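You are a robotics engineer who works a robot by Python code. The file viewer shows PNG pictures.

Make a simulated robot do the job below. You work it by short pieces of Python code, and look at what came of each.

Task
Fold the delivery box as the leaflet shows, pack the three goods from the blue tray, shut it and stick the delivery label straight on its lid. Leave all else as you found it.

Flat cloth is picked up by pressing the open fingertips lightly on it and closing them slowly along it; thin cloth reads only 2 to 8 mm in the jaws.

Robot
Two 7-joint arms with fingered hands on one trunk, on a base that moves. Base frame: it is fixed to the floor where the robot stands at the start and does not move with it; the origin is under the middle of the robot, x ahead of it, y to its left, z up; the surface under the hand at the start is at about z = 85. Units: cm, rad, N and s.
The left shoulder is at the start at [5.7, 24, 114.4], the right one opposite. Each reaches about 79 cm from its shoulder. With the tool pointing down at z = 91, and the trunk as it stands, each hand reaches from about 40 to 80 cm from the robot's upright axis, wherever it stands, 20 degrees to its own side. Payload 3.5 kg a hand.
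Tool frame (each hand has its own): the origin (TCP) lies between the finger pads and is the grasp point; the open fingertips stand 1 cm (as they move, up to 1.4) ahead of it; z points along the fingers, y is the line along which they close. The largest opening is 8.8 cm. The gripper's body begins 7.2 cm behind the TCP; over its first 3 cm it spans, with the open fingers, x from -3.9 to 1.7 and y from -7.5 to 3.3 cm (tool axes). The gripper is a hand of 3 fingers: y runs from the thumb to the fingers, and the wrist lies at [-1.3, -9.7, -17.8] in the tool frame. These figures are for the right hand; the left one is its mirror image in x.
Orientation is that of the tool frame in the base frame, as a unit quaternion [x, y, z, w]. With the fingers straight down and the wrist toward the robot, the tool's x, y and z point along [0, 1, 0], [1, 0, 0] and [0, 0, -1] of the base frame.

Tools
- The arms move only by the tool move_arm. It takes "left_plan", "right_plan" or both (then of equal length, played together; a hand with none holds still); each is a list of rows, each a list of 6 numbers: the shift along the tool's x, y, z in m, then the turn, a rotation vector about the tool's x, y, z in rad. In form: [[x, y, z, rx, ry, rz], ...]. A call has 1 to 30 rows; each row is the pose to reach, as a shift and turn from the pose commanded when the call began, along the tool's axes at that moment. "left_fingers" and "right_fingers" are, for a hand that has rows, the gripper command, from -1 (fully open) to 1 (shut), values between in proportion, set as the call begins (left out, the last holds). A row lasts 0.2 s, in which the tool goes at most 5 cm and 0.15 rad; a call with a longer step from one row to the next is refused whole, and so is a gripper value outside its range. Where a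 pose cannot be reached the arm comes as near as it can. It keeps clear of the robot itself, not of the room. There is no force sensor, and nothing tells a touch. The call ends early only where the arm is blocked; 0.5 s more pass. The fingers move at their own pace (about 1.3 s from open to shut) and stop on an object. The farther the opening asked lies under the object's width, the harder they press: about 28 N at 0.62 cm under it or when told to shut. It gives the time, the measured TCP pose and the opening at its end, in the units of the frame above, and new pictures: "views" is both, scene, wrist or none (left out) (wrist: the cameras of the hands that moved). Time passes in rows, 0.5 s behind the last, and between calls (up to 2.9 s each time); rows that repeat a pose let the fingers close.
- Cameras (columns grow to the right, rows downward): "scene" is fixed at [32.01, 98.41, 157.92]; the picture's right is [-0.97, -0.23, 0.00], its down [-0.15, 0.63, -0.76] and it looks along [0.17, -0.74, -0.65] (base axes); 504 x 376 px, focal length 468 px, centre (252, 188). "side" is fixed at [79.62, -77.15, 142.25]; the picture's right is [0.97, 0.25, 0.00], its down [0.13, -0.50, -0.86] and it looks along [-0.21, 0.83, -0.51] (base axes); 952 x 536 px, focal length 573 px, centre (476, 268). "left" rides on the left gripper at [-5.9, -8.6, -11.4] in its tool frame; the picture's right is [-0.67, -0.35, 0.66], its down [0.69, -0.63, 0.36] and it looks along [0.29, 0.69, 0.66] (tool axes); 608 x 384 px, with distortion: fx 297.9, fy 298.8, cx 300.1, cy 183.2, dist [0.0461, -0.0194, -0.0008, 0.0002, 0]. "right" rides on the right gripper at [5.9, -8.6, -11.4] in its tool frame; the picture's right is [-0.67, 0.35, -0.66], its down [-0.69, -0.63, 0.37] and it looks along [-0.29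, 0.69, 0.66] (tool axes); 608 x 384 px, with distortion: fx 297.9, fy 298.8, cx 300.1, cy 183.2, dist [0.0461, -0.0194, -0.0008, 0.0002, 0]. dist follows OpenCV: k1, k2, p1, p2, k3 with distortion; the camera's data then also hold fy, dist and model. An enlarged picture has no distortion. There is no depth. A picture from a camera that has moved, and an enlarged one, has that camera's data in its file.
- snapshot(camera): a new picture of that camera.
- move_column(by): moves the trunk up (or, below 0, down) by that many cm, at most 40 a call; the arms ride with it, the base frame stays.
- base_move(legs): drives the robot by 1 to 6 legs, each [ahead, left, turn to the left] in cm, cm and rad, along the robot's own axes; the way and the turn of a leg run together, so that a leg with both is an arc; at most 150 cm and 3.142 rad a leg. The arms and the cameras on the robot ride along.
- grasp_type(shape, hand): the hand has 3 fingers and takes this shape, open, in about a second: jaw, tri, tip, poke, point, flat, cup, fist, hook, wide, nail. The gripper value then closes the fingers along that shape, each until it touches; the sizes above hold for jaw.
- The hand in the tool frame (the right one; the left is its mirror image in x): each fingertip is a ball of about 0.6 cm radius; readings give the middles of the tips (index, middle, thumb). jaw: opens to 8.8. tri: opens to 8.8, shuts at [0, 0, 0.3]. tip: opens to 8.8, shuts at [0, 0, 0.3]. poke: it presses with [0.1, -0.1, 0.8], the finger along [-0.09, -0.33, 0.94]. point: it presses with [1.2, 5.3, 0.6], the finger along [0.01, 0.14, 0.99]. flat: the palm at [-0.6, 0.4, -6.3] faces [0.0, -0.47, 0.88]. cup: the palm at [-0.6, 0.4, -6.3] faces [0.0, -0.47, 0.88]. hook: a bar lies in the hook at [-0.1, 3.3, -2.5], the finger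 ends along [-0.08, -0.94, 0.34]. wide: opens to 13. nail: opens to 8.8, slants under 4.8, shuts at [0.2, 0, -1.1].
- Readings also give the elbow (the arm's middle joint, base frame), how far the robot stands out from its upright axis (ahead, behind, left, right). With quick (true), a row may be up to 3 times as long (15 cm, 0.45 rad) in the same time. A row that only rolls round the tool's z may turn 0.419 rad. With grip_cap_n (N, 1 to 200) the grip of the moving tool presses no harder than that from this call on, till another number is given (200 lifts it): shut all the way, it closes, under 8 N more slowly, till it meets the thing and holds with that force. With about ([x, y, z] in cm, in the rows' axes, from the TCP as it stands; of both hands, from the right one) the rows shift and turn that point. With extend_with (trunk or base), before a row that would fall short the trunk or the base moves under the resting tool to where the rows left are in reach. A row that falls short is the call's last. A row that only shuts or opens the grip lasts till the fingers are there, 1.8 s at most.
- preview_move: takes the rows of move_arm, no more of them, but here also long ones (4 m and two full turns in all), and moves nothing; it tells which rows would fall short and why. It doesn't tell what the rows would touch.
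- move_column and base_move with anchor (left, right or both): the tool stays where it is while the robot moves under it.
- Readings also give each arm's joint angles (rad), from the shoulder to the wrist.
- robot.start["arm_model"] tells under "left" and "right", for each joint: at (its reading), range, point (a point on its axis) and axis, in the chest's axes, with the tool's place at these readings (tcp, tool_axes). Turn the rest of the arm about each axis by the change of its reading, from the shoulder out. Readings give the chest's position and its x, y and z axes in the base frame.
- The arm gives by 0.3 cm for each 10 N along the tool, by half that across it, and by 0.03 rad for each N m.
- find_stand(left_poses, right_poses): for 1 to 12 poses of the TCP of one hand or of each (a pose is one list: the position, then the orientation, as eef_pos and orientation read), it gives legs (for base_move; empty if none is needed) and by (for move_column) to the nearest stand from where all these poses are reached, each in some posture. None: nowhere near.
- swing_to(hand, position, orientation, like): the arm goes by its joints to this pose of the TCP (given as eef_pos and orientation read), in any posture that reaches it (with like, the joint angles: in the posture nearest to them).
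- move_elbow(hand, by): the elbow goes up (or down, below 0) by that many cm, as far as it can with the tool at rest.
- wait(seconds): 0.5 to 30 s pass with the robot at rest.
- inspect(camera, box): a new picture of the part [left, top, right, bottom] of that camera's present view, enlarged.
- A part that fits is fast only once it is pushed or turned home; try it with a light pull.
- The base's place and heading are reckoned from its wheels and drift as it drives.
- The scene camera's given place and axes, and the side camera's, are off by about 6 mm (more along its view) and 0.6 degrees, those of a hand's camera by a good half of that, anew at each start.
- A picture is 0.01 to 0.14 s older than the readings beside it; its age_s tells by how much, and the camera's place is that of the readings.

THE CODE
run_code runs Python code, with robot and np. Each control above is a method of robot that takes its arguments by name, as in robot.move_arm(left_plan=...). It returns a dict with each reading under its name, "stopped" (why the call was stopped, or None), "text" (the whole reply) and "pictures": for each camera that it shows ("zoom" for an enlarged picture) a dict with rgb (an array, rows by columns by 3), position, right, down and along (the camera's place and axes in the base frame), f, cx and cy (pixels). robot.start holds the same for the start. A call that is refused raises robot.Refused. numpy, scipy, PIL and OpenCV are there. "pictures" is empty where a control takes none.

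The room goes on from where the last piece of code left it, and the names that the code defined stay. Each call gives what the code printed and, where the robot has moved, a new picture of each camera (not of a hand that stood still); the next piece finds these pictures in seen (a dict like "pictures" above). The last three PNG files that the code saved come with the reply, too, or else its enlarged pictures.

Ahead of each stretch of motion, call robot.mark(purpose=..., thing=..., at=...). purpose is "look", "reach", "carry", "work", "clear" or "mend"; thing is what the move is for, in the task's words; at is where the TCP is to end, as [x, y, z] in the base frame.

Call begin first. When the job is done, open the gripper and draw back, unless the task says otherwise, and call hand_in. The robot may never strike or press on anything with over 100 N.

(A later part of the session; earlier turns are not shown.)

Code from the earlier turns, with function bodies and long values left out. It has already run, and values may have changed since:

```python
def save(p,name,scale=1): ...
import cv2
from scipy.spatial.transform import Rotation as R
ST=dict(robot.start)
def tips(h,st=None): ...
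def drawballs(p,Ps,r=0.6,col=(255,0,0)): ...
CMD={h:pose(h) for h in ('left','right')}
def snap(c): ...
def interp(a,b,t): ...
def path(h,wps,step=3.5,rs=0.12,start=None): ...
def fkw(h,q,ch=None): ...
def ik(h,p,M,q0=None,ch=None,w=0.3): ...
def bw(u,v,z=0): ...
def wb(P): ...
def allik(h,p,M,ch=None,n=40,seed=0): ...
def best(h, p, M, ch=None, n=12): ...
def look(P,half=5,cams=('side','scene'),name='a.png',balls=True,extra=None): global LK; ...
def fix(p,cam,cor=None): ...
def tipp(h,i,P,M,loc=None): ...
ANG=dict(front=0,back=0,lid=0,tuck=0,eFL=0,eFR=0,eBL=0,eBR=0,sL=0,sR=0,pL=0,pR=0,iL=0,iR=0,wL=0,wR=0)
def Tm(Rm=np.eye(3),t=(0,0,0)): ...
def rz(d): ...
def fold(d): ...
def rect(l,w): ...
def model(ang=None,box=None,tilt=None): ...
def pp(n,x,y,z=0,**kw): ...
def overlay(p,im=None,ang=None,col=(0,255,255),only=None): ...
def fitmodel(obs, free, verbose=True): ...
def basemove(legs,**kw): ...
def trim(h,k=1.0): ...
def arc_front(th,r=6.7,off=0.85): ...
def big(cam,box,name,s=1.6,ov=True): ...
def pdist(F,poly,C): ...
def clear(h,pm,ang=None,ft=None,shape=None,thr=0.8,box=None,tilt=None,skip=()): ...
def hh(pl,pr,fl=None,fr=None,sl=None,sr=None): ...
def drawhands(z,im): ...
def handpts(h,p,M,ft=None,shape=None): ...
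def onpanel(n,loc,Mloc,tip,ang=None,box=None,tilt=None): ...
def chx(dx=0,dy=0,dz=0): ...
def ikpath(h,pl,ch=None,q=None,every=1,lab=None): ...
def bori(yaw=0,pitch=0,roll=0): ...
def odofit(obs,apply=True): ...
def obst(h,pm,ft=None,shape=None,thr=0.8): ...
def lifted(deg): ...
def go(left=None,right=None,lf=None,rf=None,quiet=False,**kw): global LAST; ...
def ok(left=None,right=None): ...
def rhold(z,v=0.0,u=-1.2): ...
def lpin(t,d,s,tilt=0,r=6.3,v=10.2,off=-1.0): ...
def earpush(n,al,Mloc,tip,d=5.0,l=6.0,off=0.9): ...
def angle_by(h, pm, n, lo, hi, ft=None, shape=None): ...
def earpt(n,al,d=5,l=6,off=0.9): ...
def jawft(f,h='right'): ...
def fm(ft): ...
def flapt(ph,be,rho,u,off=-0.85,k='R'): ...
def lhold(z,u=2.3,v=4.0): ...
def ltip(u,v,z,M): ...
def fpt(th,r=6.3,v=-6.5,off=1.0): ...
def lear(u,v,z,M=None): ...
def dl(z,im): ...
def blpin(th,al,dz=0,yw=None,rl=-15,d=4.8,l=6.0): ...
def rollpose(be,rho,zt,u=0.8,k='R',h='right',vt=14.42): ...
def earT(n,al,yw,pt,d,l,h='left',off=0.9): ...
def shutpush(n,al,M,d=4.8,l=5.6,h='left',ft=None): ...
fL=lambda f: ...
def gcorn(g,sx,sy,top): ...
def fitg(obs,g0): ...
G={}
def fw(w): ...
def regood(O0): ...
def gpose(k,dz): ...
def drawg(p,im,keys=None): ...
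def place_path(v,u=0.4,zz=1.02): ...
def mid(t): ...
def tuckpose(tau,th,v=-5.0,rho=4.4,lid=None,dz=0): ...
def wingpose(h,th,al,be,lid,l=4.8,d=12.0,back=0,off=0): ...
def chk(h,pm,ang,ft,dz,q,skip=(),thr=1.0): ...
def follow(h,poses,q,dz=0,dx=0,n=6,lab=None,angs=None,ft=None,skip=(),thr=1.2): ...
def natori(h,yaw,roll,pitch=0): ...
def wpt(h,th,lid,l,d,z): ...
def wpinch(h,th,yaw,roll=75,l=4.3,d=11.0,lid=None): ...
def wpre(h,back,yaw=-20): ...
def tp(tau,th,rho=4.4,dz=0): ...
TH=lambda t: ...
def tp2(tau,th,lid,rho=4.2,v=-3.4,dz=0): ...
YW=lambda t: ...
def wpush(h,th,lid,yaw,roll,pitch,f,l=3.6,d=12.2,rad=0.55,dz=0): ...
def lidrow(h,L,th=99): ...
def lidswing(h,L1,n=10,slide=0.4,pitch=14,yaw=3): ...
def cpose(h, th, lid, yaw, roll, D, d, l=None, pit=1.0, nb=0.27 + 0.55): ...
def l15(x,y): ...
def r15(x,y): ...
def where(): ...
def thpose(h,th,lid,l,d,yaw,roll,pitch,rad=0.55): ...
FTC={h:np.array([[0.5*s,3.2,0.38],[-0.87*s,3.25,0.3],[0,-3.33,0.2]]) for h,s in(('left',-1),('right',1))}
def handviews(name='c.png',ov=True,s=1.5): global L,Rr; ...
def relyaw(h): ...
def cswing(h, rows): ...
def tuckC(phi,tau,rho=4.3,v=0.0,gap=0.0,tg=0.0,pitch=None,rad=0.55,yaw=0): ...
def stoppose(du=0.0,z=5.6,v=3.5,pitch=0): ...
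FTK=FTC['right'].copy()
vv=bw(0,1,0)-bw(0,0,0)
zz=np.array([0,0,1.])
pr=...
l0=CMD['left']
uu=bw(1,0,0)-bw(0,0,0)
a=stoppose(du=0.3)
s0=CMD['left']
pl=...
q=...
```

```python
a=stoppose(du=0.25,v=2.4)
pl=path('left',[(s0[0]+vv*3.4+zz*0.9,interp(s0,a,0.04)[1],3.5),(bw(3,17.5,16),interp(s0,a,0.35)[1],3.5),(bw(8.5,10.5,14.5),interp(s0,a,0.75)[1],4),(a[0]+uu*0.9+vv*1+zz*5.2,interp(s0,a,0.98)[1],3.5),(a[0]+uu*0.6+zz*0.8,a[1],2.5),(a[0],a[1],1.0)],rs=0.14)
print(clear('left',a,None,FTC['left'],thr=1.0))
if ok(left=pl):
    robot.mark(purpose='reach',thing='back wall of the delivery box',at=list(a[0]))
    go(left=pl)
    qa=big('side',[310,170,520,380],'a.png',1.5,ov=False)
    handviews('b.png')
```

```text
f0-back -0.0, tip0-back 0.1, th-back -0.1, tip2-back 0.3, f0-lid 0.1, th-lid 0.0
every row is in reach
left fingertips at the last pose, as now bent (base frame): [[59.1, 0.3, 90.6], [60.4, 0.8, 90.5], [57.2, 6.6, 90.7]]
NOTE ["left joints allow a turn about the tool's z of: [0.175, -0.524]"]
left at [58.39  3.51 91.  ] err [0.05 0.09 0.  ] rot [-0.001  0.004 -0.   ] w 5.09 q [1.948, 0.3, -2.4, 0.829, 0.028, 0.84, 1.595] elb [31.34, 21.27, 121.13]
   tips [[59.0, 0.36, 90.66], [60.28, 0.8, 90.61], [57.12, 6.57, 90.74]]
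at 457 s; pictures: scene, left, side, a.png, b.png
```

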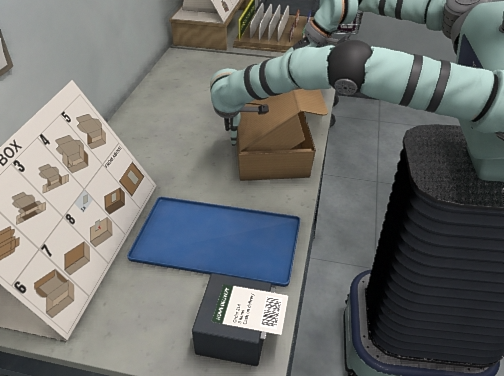

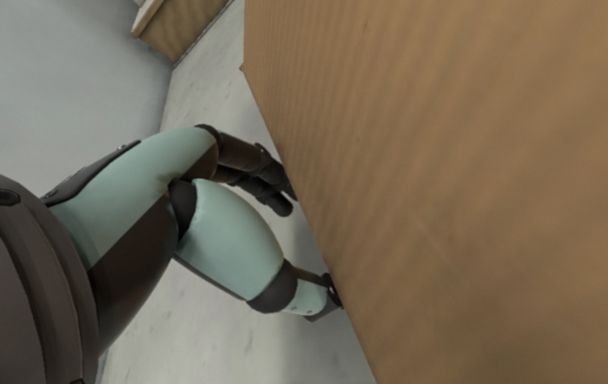

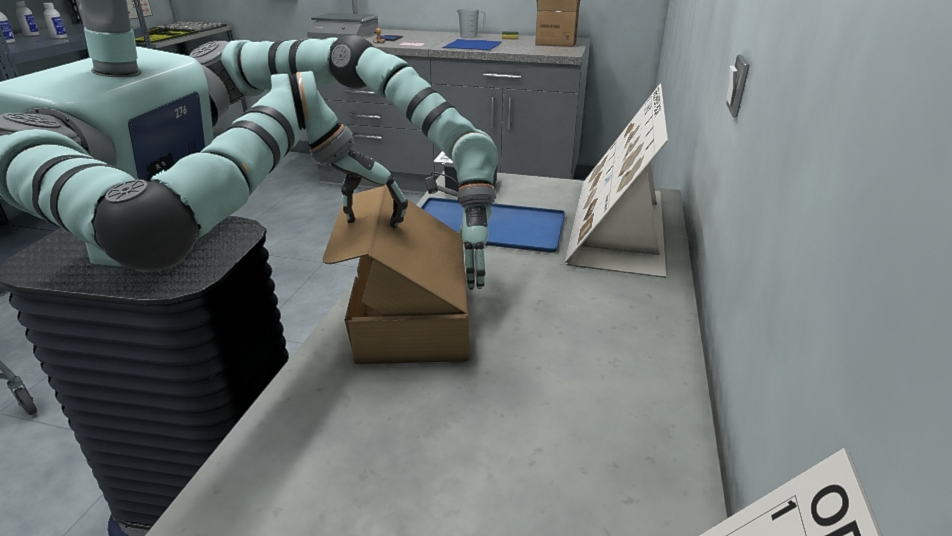

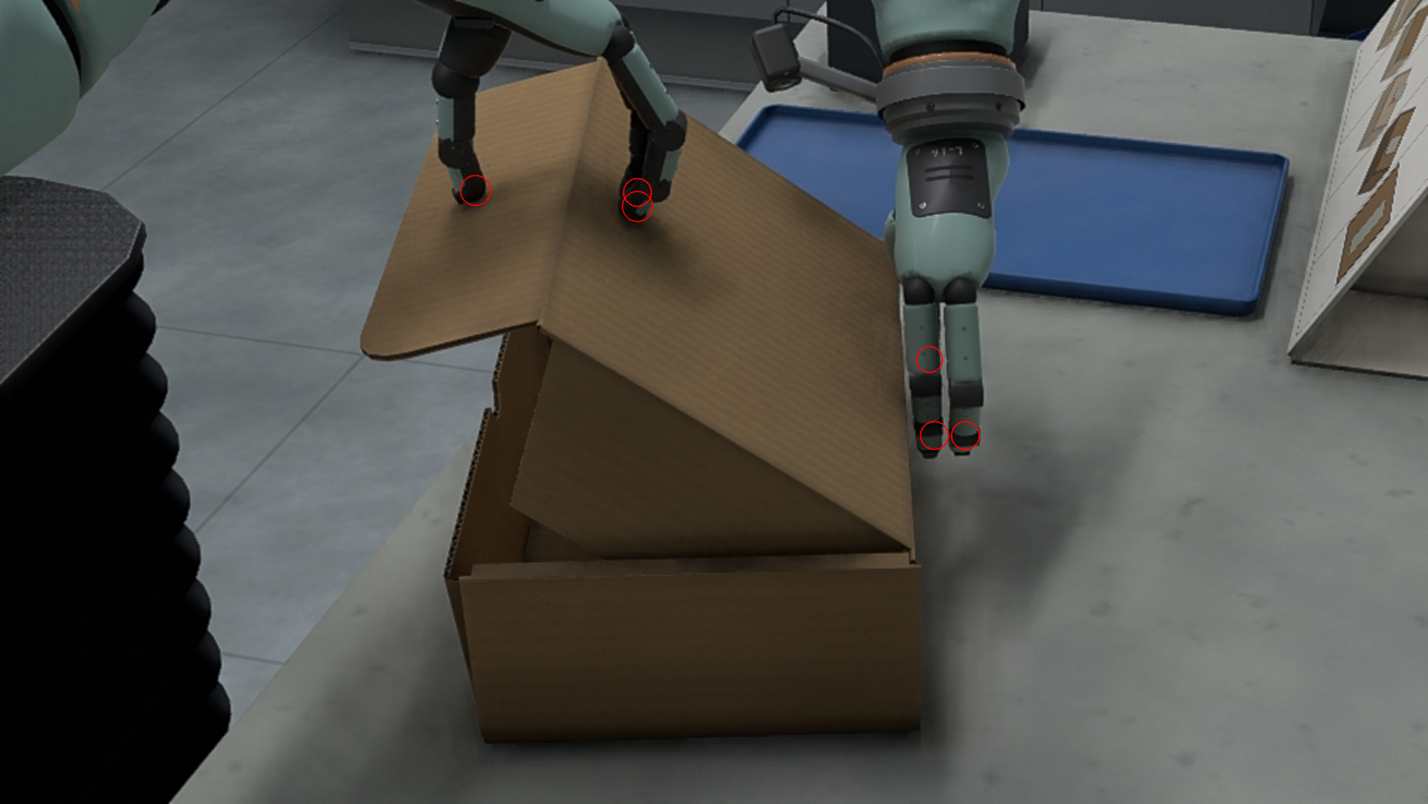

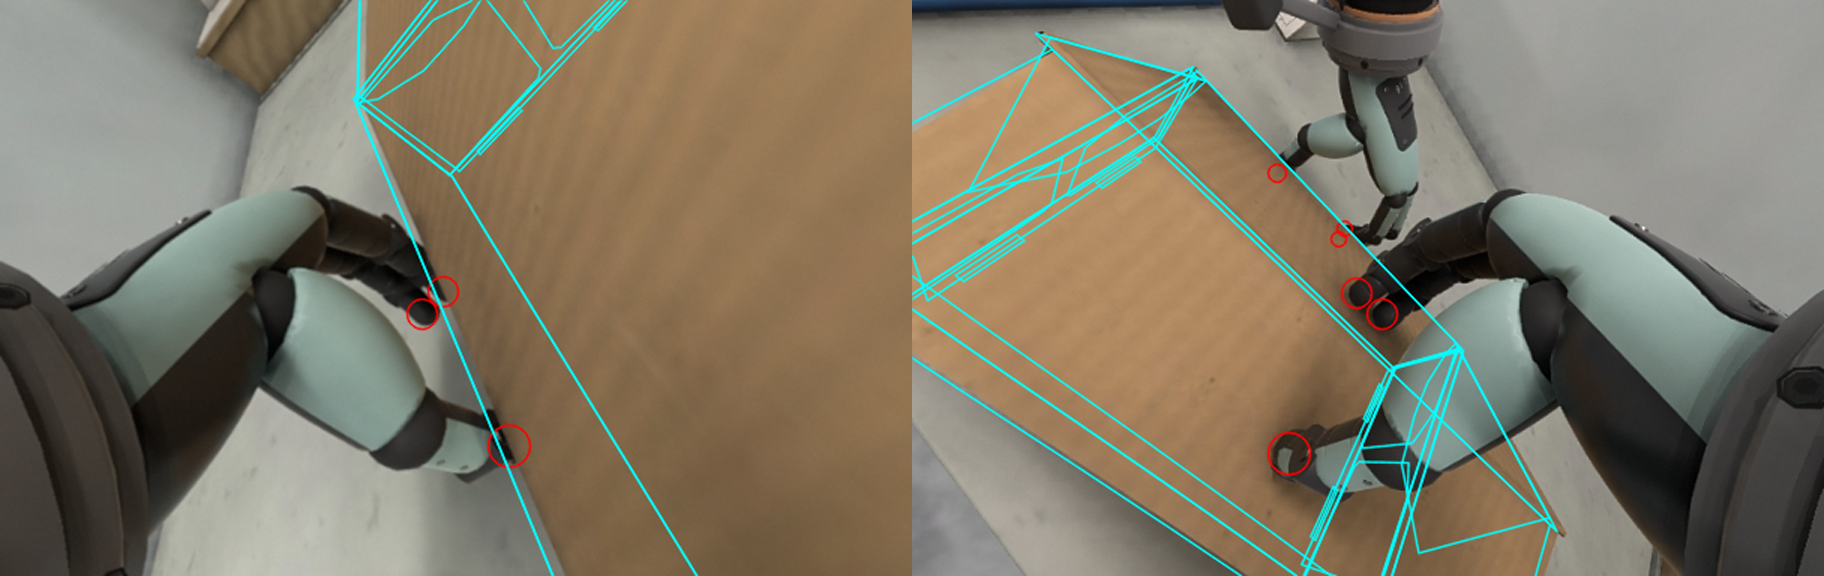

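```python
SEQ=[(53.7,56),(54.2,66),(55,76),(56,85),(57,93),(58,100),(58.5,105)]
pr=[tuckC(p_,t_,rho=4.2)[0] for p_,t_ in SEQ]
if ok(right=pr):
    robot.mark(purpose='work',thing='tuck flap of the lid',at=list(pr[-1][0]))
    go(right=pr)
    ANG['lid']=58.5+90-ANG['back']; ANG['tuck']=103
    qa=big('side',[310,200,490,380],'a.png',1.5,ov=True)
    qg=big('scene',[225,60,345,195],'b.png',2.4,ov=False)
    print(ST['right_fingertips'],ST['left_fingertips'])
```

```text
every row is in reach
right fingertips at the last pose, as now bent (base frame): [[48.1, -1.5, 100.3], [48.6, -2.8, 100.3], [42.4, -3.7, 97.9]]
NOTE ["right joints allow a turn about the tool's z of: [0.524, -5.411]"]
right at [45.03 -3.15 99.55] err [-0.16 -0.01  0.08] rot [-0.001  0.003 -0.   ] w 5.41 q [1.223, 0.881, -1.052, 2.316, 0.983, -1.85, 1.963] elb [31.86, -37.34, 109.37]
   tips [[47.87, -1.79, 100.41], [48.32, -3.08, 100.47], [41.94, -4.12, 98.04]]
[[0.47, 3.21, 0.34], [-0.9, 3.28, 0.3], [-0.02, -3.57, 0.22]] [[-0.51, 3.17, 0.34], [0.85, 3.19, 0.38], [0.01, -3.27, 0.2]]
at 459 s; pictures: scene, right, side, a.png, b.png
```

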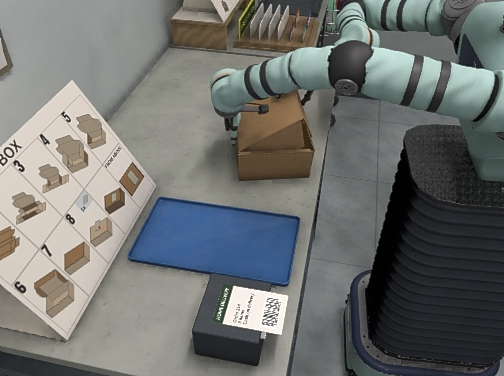

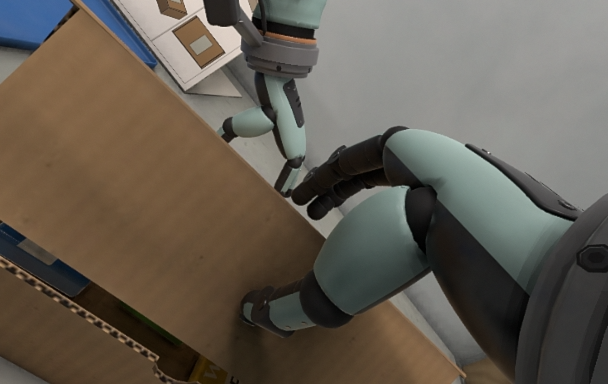

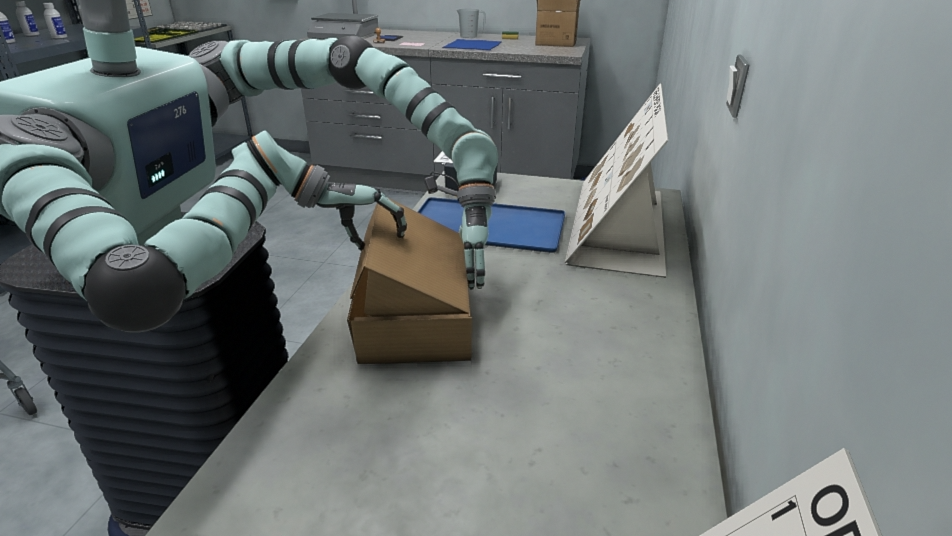

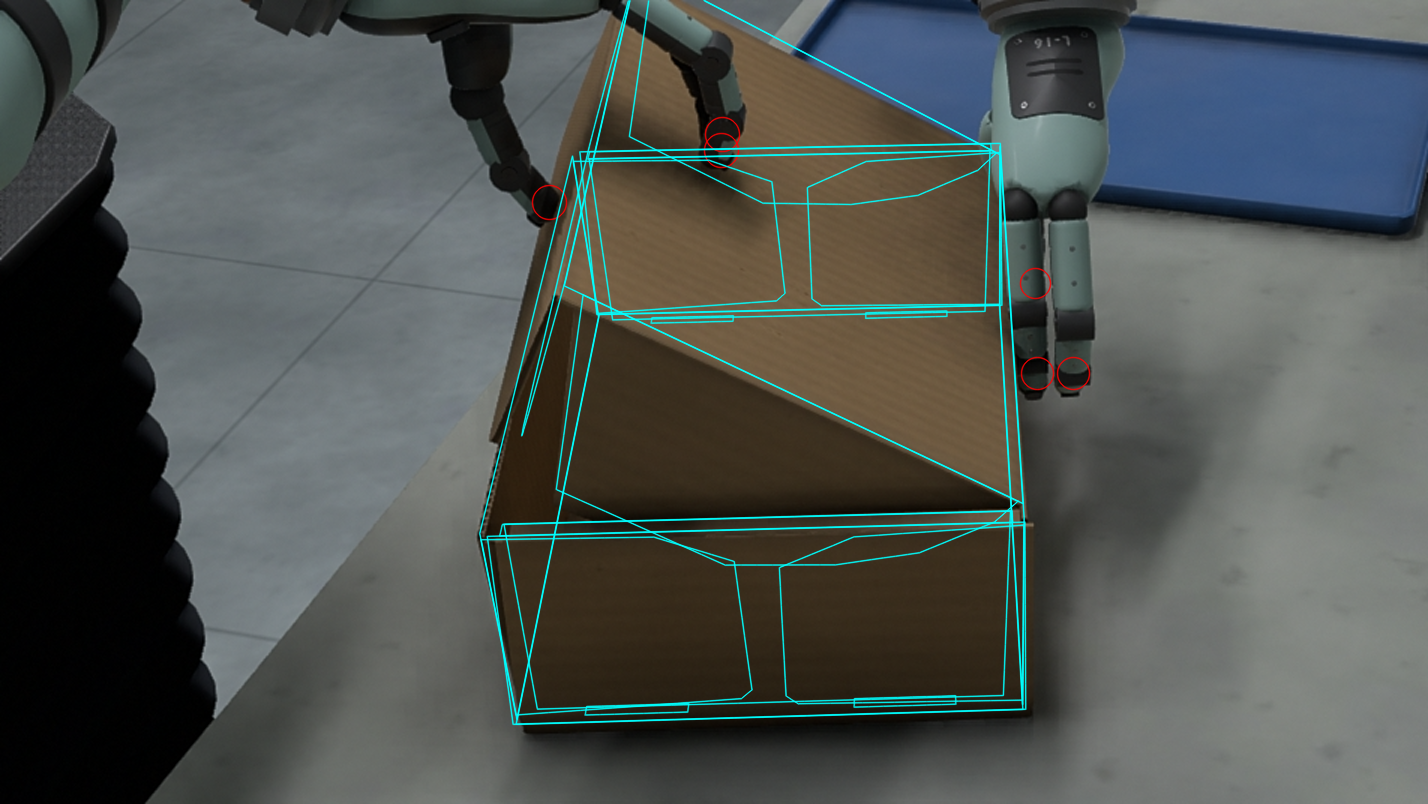

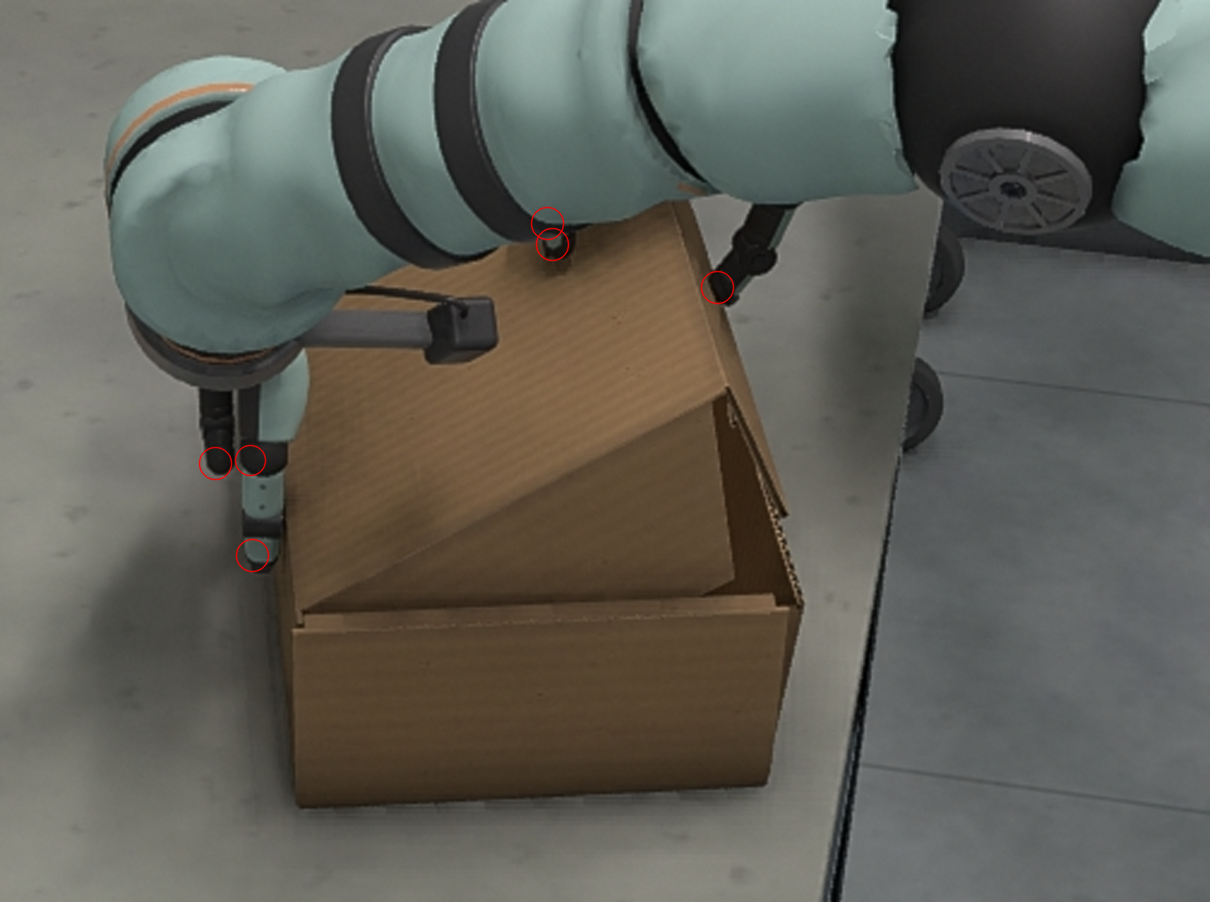

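```python
Rr=snap('right')
obsF=[(qa,(524,733),'base',(-8.75,-13.8,-0.25)),(qa,(1031,715),'base',(8.75,-13.8,-0.25)),(qa,(560,296),'lid',(16.75,-12.4,-0.13)),(qa,(494,441),'tuck',(6.7,-11.3,-0.13)),(qa,(1022,505),'lid',(0.1,-12.6,-0.13)),(qa,(481,541),'front',(7.85,13.3,-0.13)),
(qg,(299,807),'base',(8.75,13.8,-0.25)),(qg,(767,785),'base',(-8.75,13.8,-0.25)),(qg,(727,390),'lid',(16.75,12.4,-0.13)),(qg,(785,514),'tuck',(6.7,11.3,-0.13)),(qg,(801,607),'front',(7.85,-13.3,-0.13)),(qg,(300,614),'lid',(0.1,12.6,-0.13))]
fitmodel(obsF,['xy','yaw','back','lid','tuck','front'])
F=model()[0]; T=tips('right')
print('phi',ANG['lid']-90+ANG['back'],'fingers',np.round((T[:2]-F['lid'][:3,3])@F['lid'][:3,:3],2).tolist(),'thumb',np.round((T[2]-F['tuck'][:3,3])@F['tuck'][:3,:3],2))
print('tip outer',np.round(wb(pp('tuck',7.35,0,-0.27)),2),'front top inner',np.round(wb(pp('front',7.85,0,0)),2))
save(cv2.resize(overlay(Rr,drawballs(Rr,T)),None,fx=2,fy=2,interpolation=cv2.INTER_CUBIC),'a.png')
qz=big('side',[335,275,385,330],'b.png',1.2,ov=False)
```

```text
BOX [array([49.69 , -1.836, 85.2  ]), np.float64(0.30639738944553147)] tilt [0 0] {'back': 91.6, 'lid': 58.5, 'tuck': 96.5, 'front': 86.5} res [-0.1   0.15  0.13  0.15 -0.03 -0.04 -0.01  0.06  0.01 -0.11  0.01 -0.14 -0.11  0.24  0.13  0.16 -0.08 -0.12  0.04  0.1   0.02 -0.14 -0.01 -0.16]
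phi 60.099999999999994 fingers [[12.45, 0.6, -1.28], [12.45, -0.77, -1.35]] thumb [ 3.92  0.16 -0.47]
tip outer [-9.26  0.    9.61] front top inner [-9.13 -0.    7.84]
at 459 s; pictures: a.png, b.png
```

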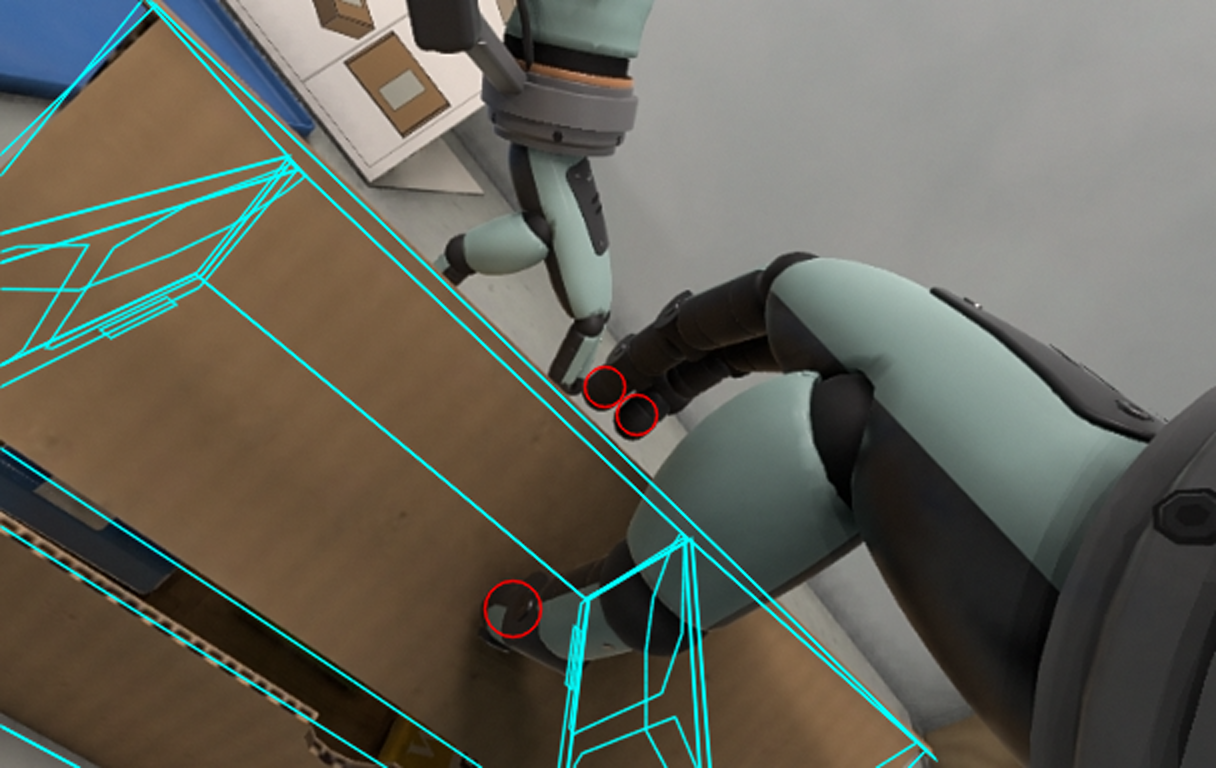

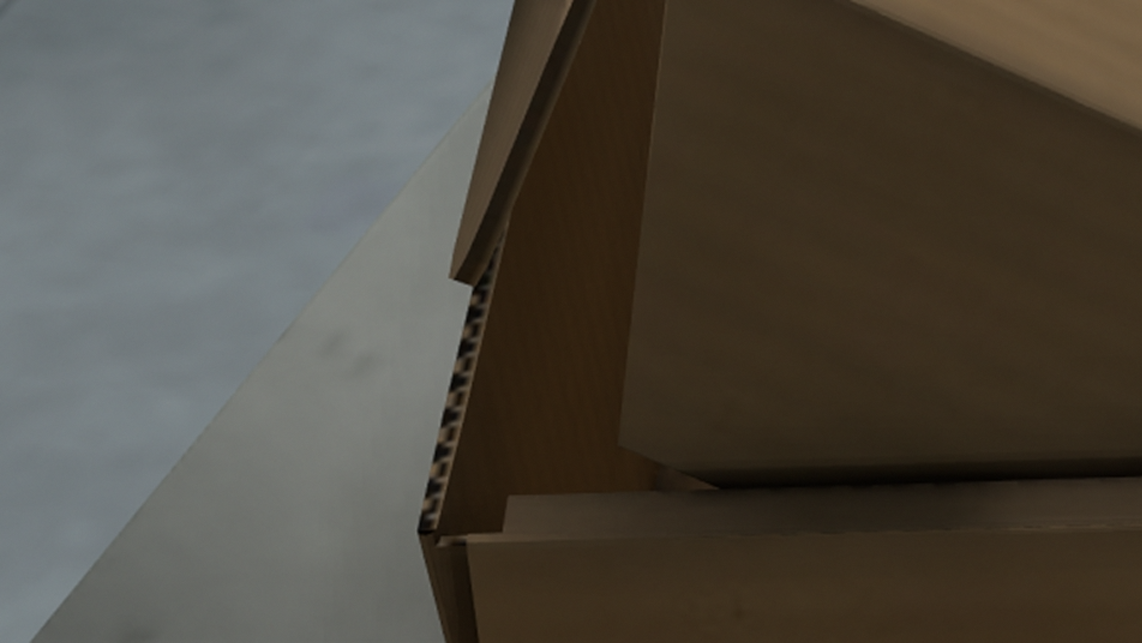

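```python
def about_hinge(pm,deg,back=None):
    F=model()[0]['lid']; ax=F[:3,1]*np.sign(F[:3,1][1]); Rm=R.from_rotvec(-ax*np.radians(deg)).as_matrix(); c=F[:3,3]
    return (Rm@(pm[0]-c)+c,Rm@pm[1])
nrm=model()[0]['tuck'][:3,2]; p,M=CMD['right']
b=(p+nrm*0.5,M)
pr=[(p+nrm*0.3,M),about_hinge(b,1.0),about_hinge(b,3.0)]
go(right=pr)
ANG['lid']+=3; ANG['tuck']=105
qz=big('side',[335,275,385,330],'a.png',1.2,ov=False)
qg=big('scene',[285,110,325,160],'b.png',1.6,ov=False)
```

```text
NOTE ["right joints allow a turn about the tool's z of: [0.524, -1.222]"]
right at [45.27 -2.89 98.76] err [-0.07  0.2   0.16] rot [0.003 0.009 0.004] w 5.11 q [1.183, 0.876, -1.072, 2.323, 0.869, -1.819, 1.962] elb [31.4, -37.29, 108.17]
   tips [[48.06, -1.54, 99.77], [48.51, -2.83, 99.83], [42.52, -3.74, 97.29]]
at 460 s; pictures: scene, right, side, a.png, b.png
```

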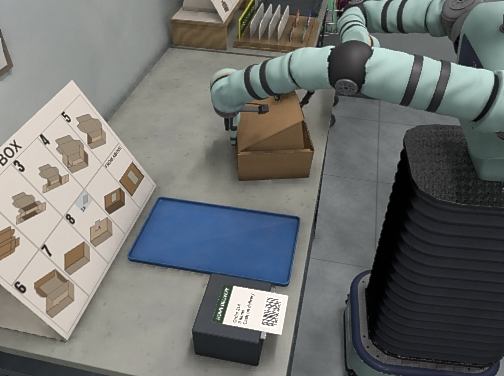

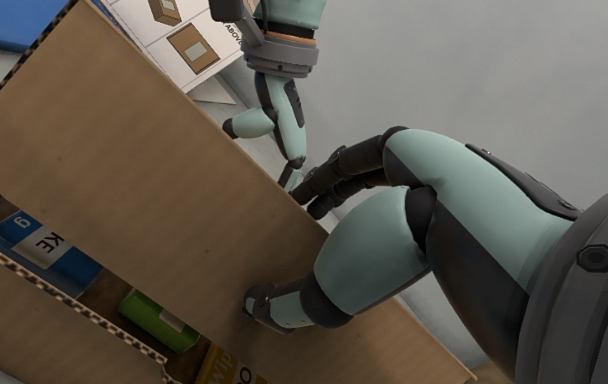

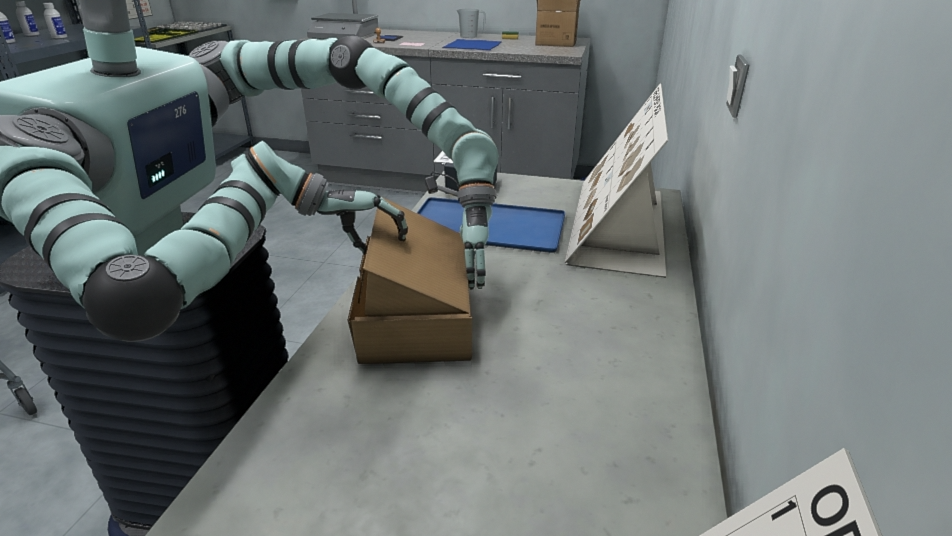

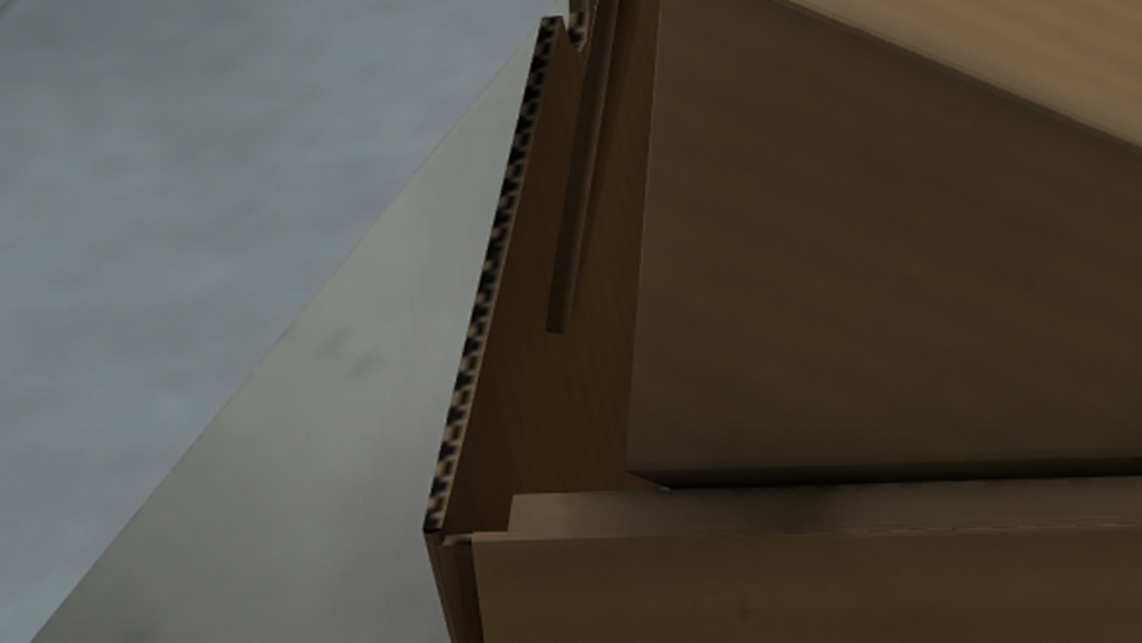

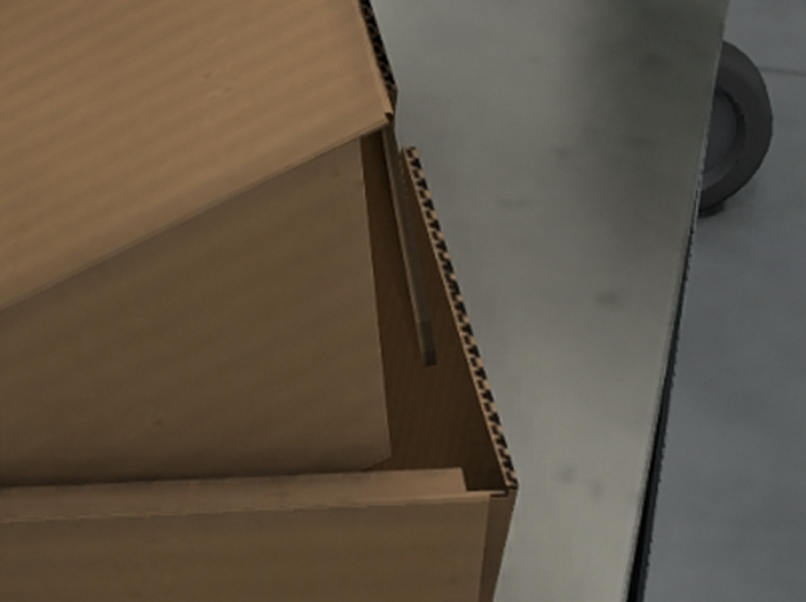

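```python
where()
print(tips('left'),tips('right'))
look(pp('tuck',3,0),half=16,name='a.png',extra=lambda z,im:overlay(z,im))
handviews('c.png',ov=False)
s=snap('side'); save(s['rgb'],'b.png')
```

```text
left fingers(lid d,v,n) [[-2.14, -0.68, 1.68], [-3.33, -0.67, 1.05]] thumb(l,d,n) [1.22 2.26 6.8 ]
right fingers(lid d,v,n) [[11.84, 0.78, -1.48], [11.83, -0.59, -1.55]] thumb(l,d,n) [ 3.2  16.02 12.91]
[[59.027  0.405 90.63 ]
 [60.302  0.822 90.654]
 [57.342  6.583 90.882]] [[48.06  -1.536 99.771]
 [48.513 -2.83  99.828]
 [42.518 -3.737 97.288]]
at 460 s; pictures: a.png, c.png, b.png
```

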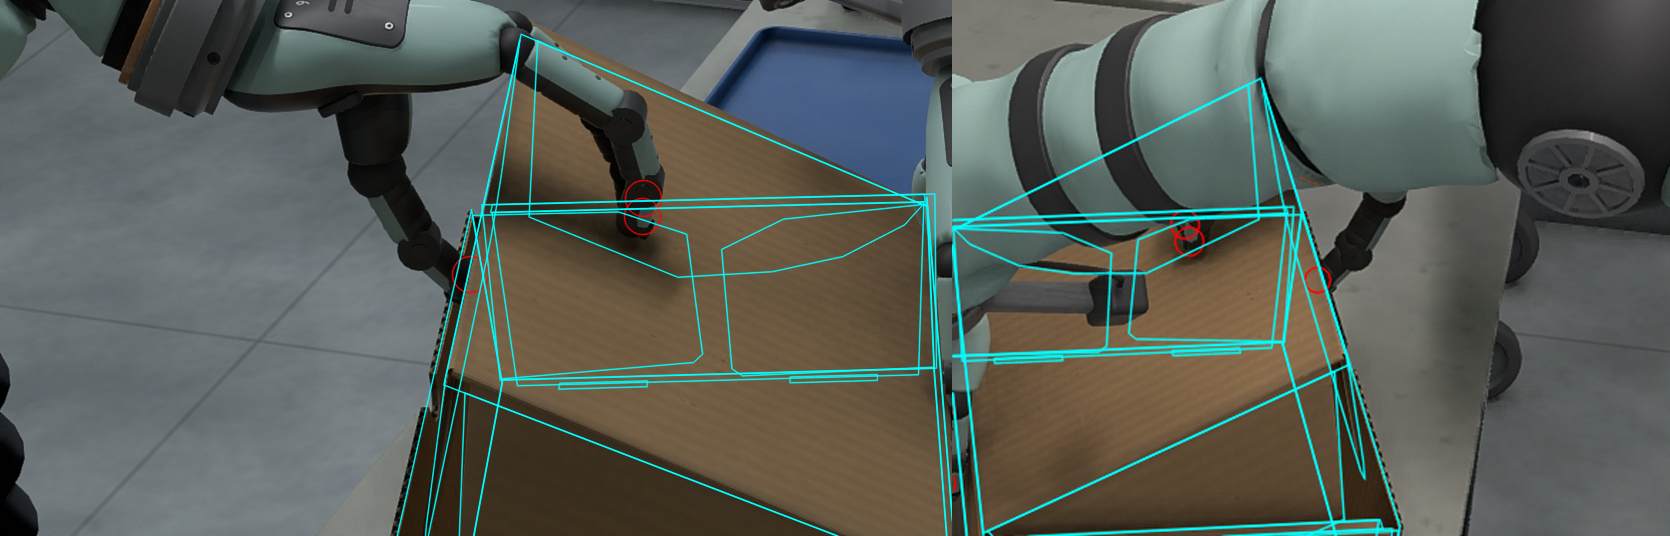

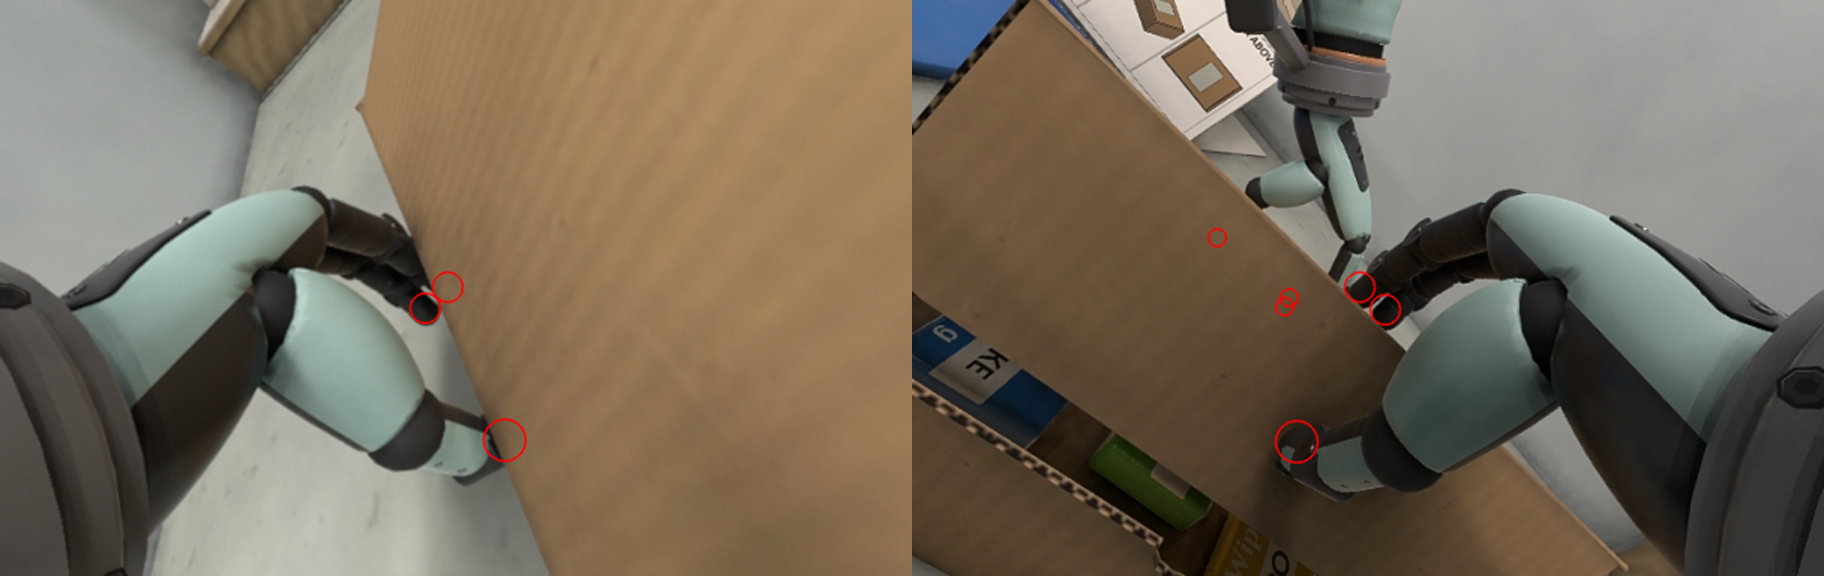

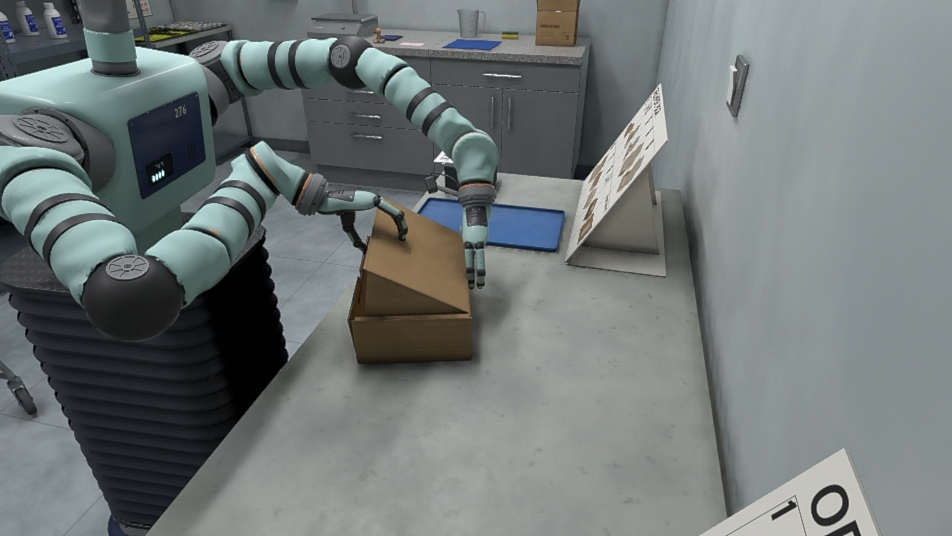

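```python
print(G)
for dg in (0,3,6,9,12):
    pm=about_hinge(CMD['right'],dg); a={'lid':ANG['lid']+dg+0.5,'tuck':107}
    print(dg,np.round(pm[0],2),'tip',np.round(wb(pp('tuck',7.35,0,ang=a)),2),'thumb',np.round(wb(pm[0]+pm[1]@FTK[2]),2),'|',clear('right',pm,ang=a,ft=FTK,thr=0.6))
print(np.round(wb(pp('front',7.9,0)),2))
```

```text
{'yellow': array([49.176, 30.619,  0.154, 12.513,  5.622,  1.009]), 'green': array([49.028, 39.049,  0.043,  9.501,  5.51 ,  1.71 ]), 'blue': array([64.465, 32.008,  1.855, 10.946,  5.782,  1.542])}
0 [45.34 -3.09 98.6 ] tip [-7.77  0.    8.09] thumb [-7.47  0.14 11.83] | tip0-lid 0.6, th-tuck -0.1, tip2-tuck -0.5
3 [45.08 -3.17 97.92] tip [-7.76  0.    7.24] thumb [-7.66  0.14 10.99] | tip0-lid 0.6, th-tuck -0.1, tip2-tuck -0.5
6 [44.86 -3.24 97.22] tip [-7.71  0.    6.4 ] thumb [-7.8   0.14 10.15] | tip0-lid 0.6, th-tuck -0.1, tip2-tuck -0.5
9 [44.67 -3.3  96.51] tip [-7.61  0.    5.56] thumb [-7.89  0.14  9.3 ] | tip0-lid 0.6, th-tuck -0.1, tip2-tuck -0.5
12 [44.52 -3.35 95.79] tip [-7.46  0.    4.72] thumb [-7.94  0.14  8.44] | tip0-lid 0.6, th-tuck -0.1, tip2-tuck -0.5
[-9.13 -0.    7.89]
at 460 s; pictures: none, as the robot has not moved
```

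```python
P=[about_hinge(CMD['right'],d) for d in (2.5,5,7.5,9.5)]
print(ok(right=P))
robot.mark(purpose='work',thing='box lid with its front tuck',at=[float(x) for x in P[-1][0]])
go(right=P)
ANG['lid']=71; ANG['tuck']=106
look(pp('tuck',3,0),half=14,name='a.png',balls=True)
handviews('c.png',ov=False)
```

```text
every row is in reach
right fingertips at the last pose, as now bent (base frame): [[47.2, -1.8, 97.8], [47.7, -3.1, 97.9], [42.3, -3.8, 94.3]]
True
NOTE ["right joints allow a turn about the tool's z of: [1.396, -3.665]"]
right at [44.56 -3.21 96.45] err [-0.08  0.1   0.06] rot [-0.002  0.004 -0.001] w 5.23 q [1.056, 0.86, -1.171, 2.363, 0.489, -1.791, 2.005] elb [29.9, -37.97, 104.55]
   tips [[47.15, -1.93, 97.96], [47.59, -3.23, 98.03], [42.22, -3.87, 94.47]]
at 461 s; pictures: scene, right, side, a.png, c.png
```

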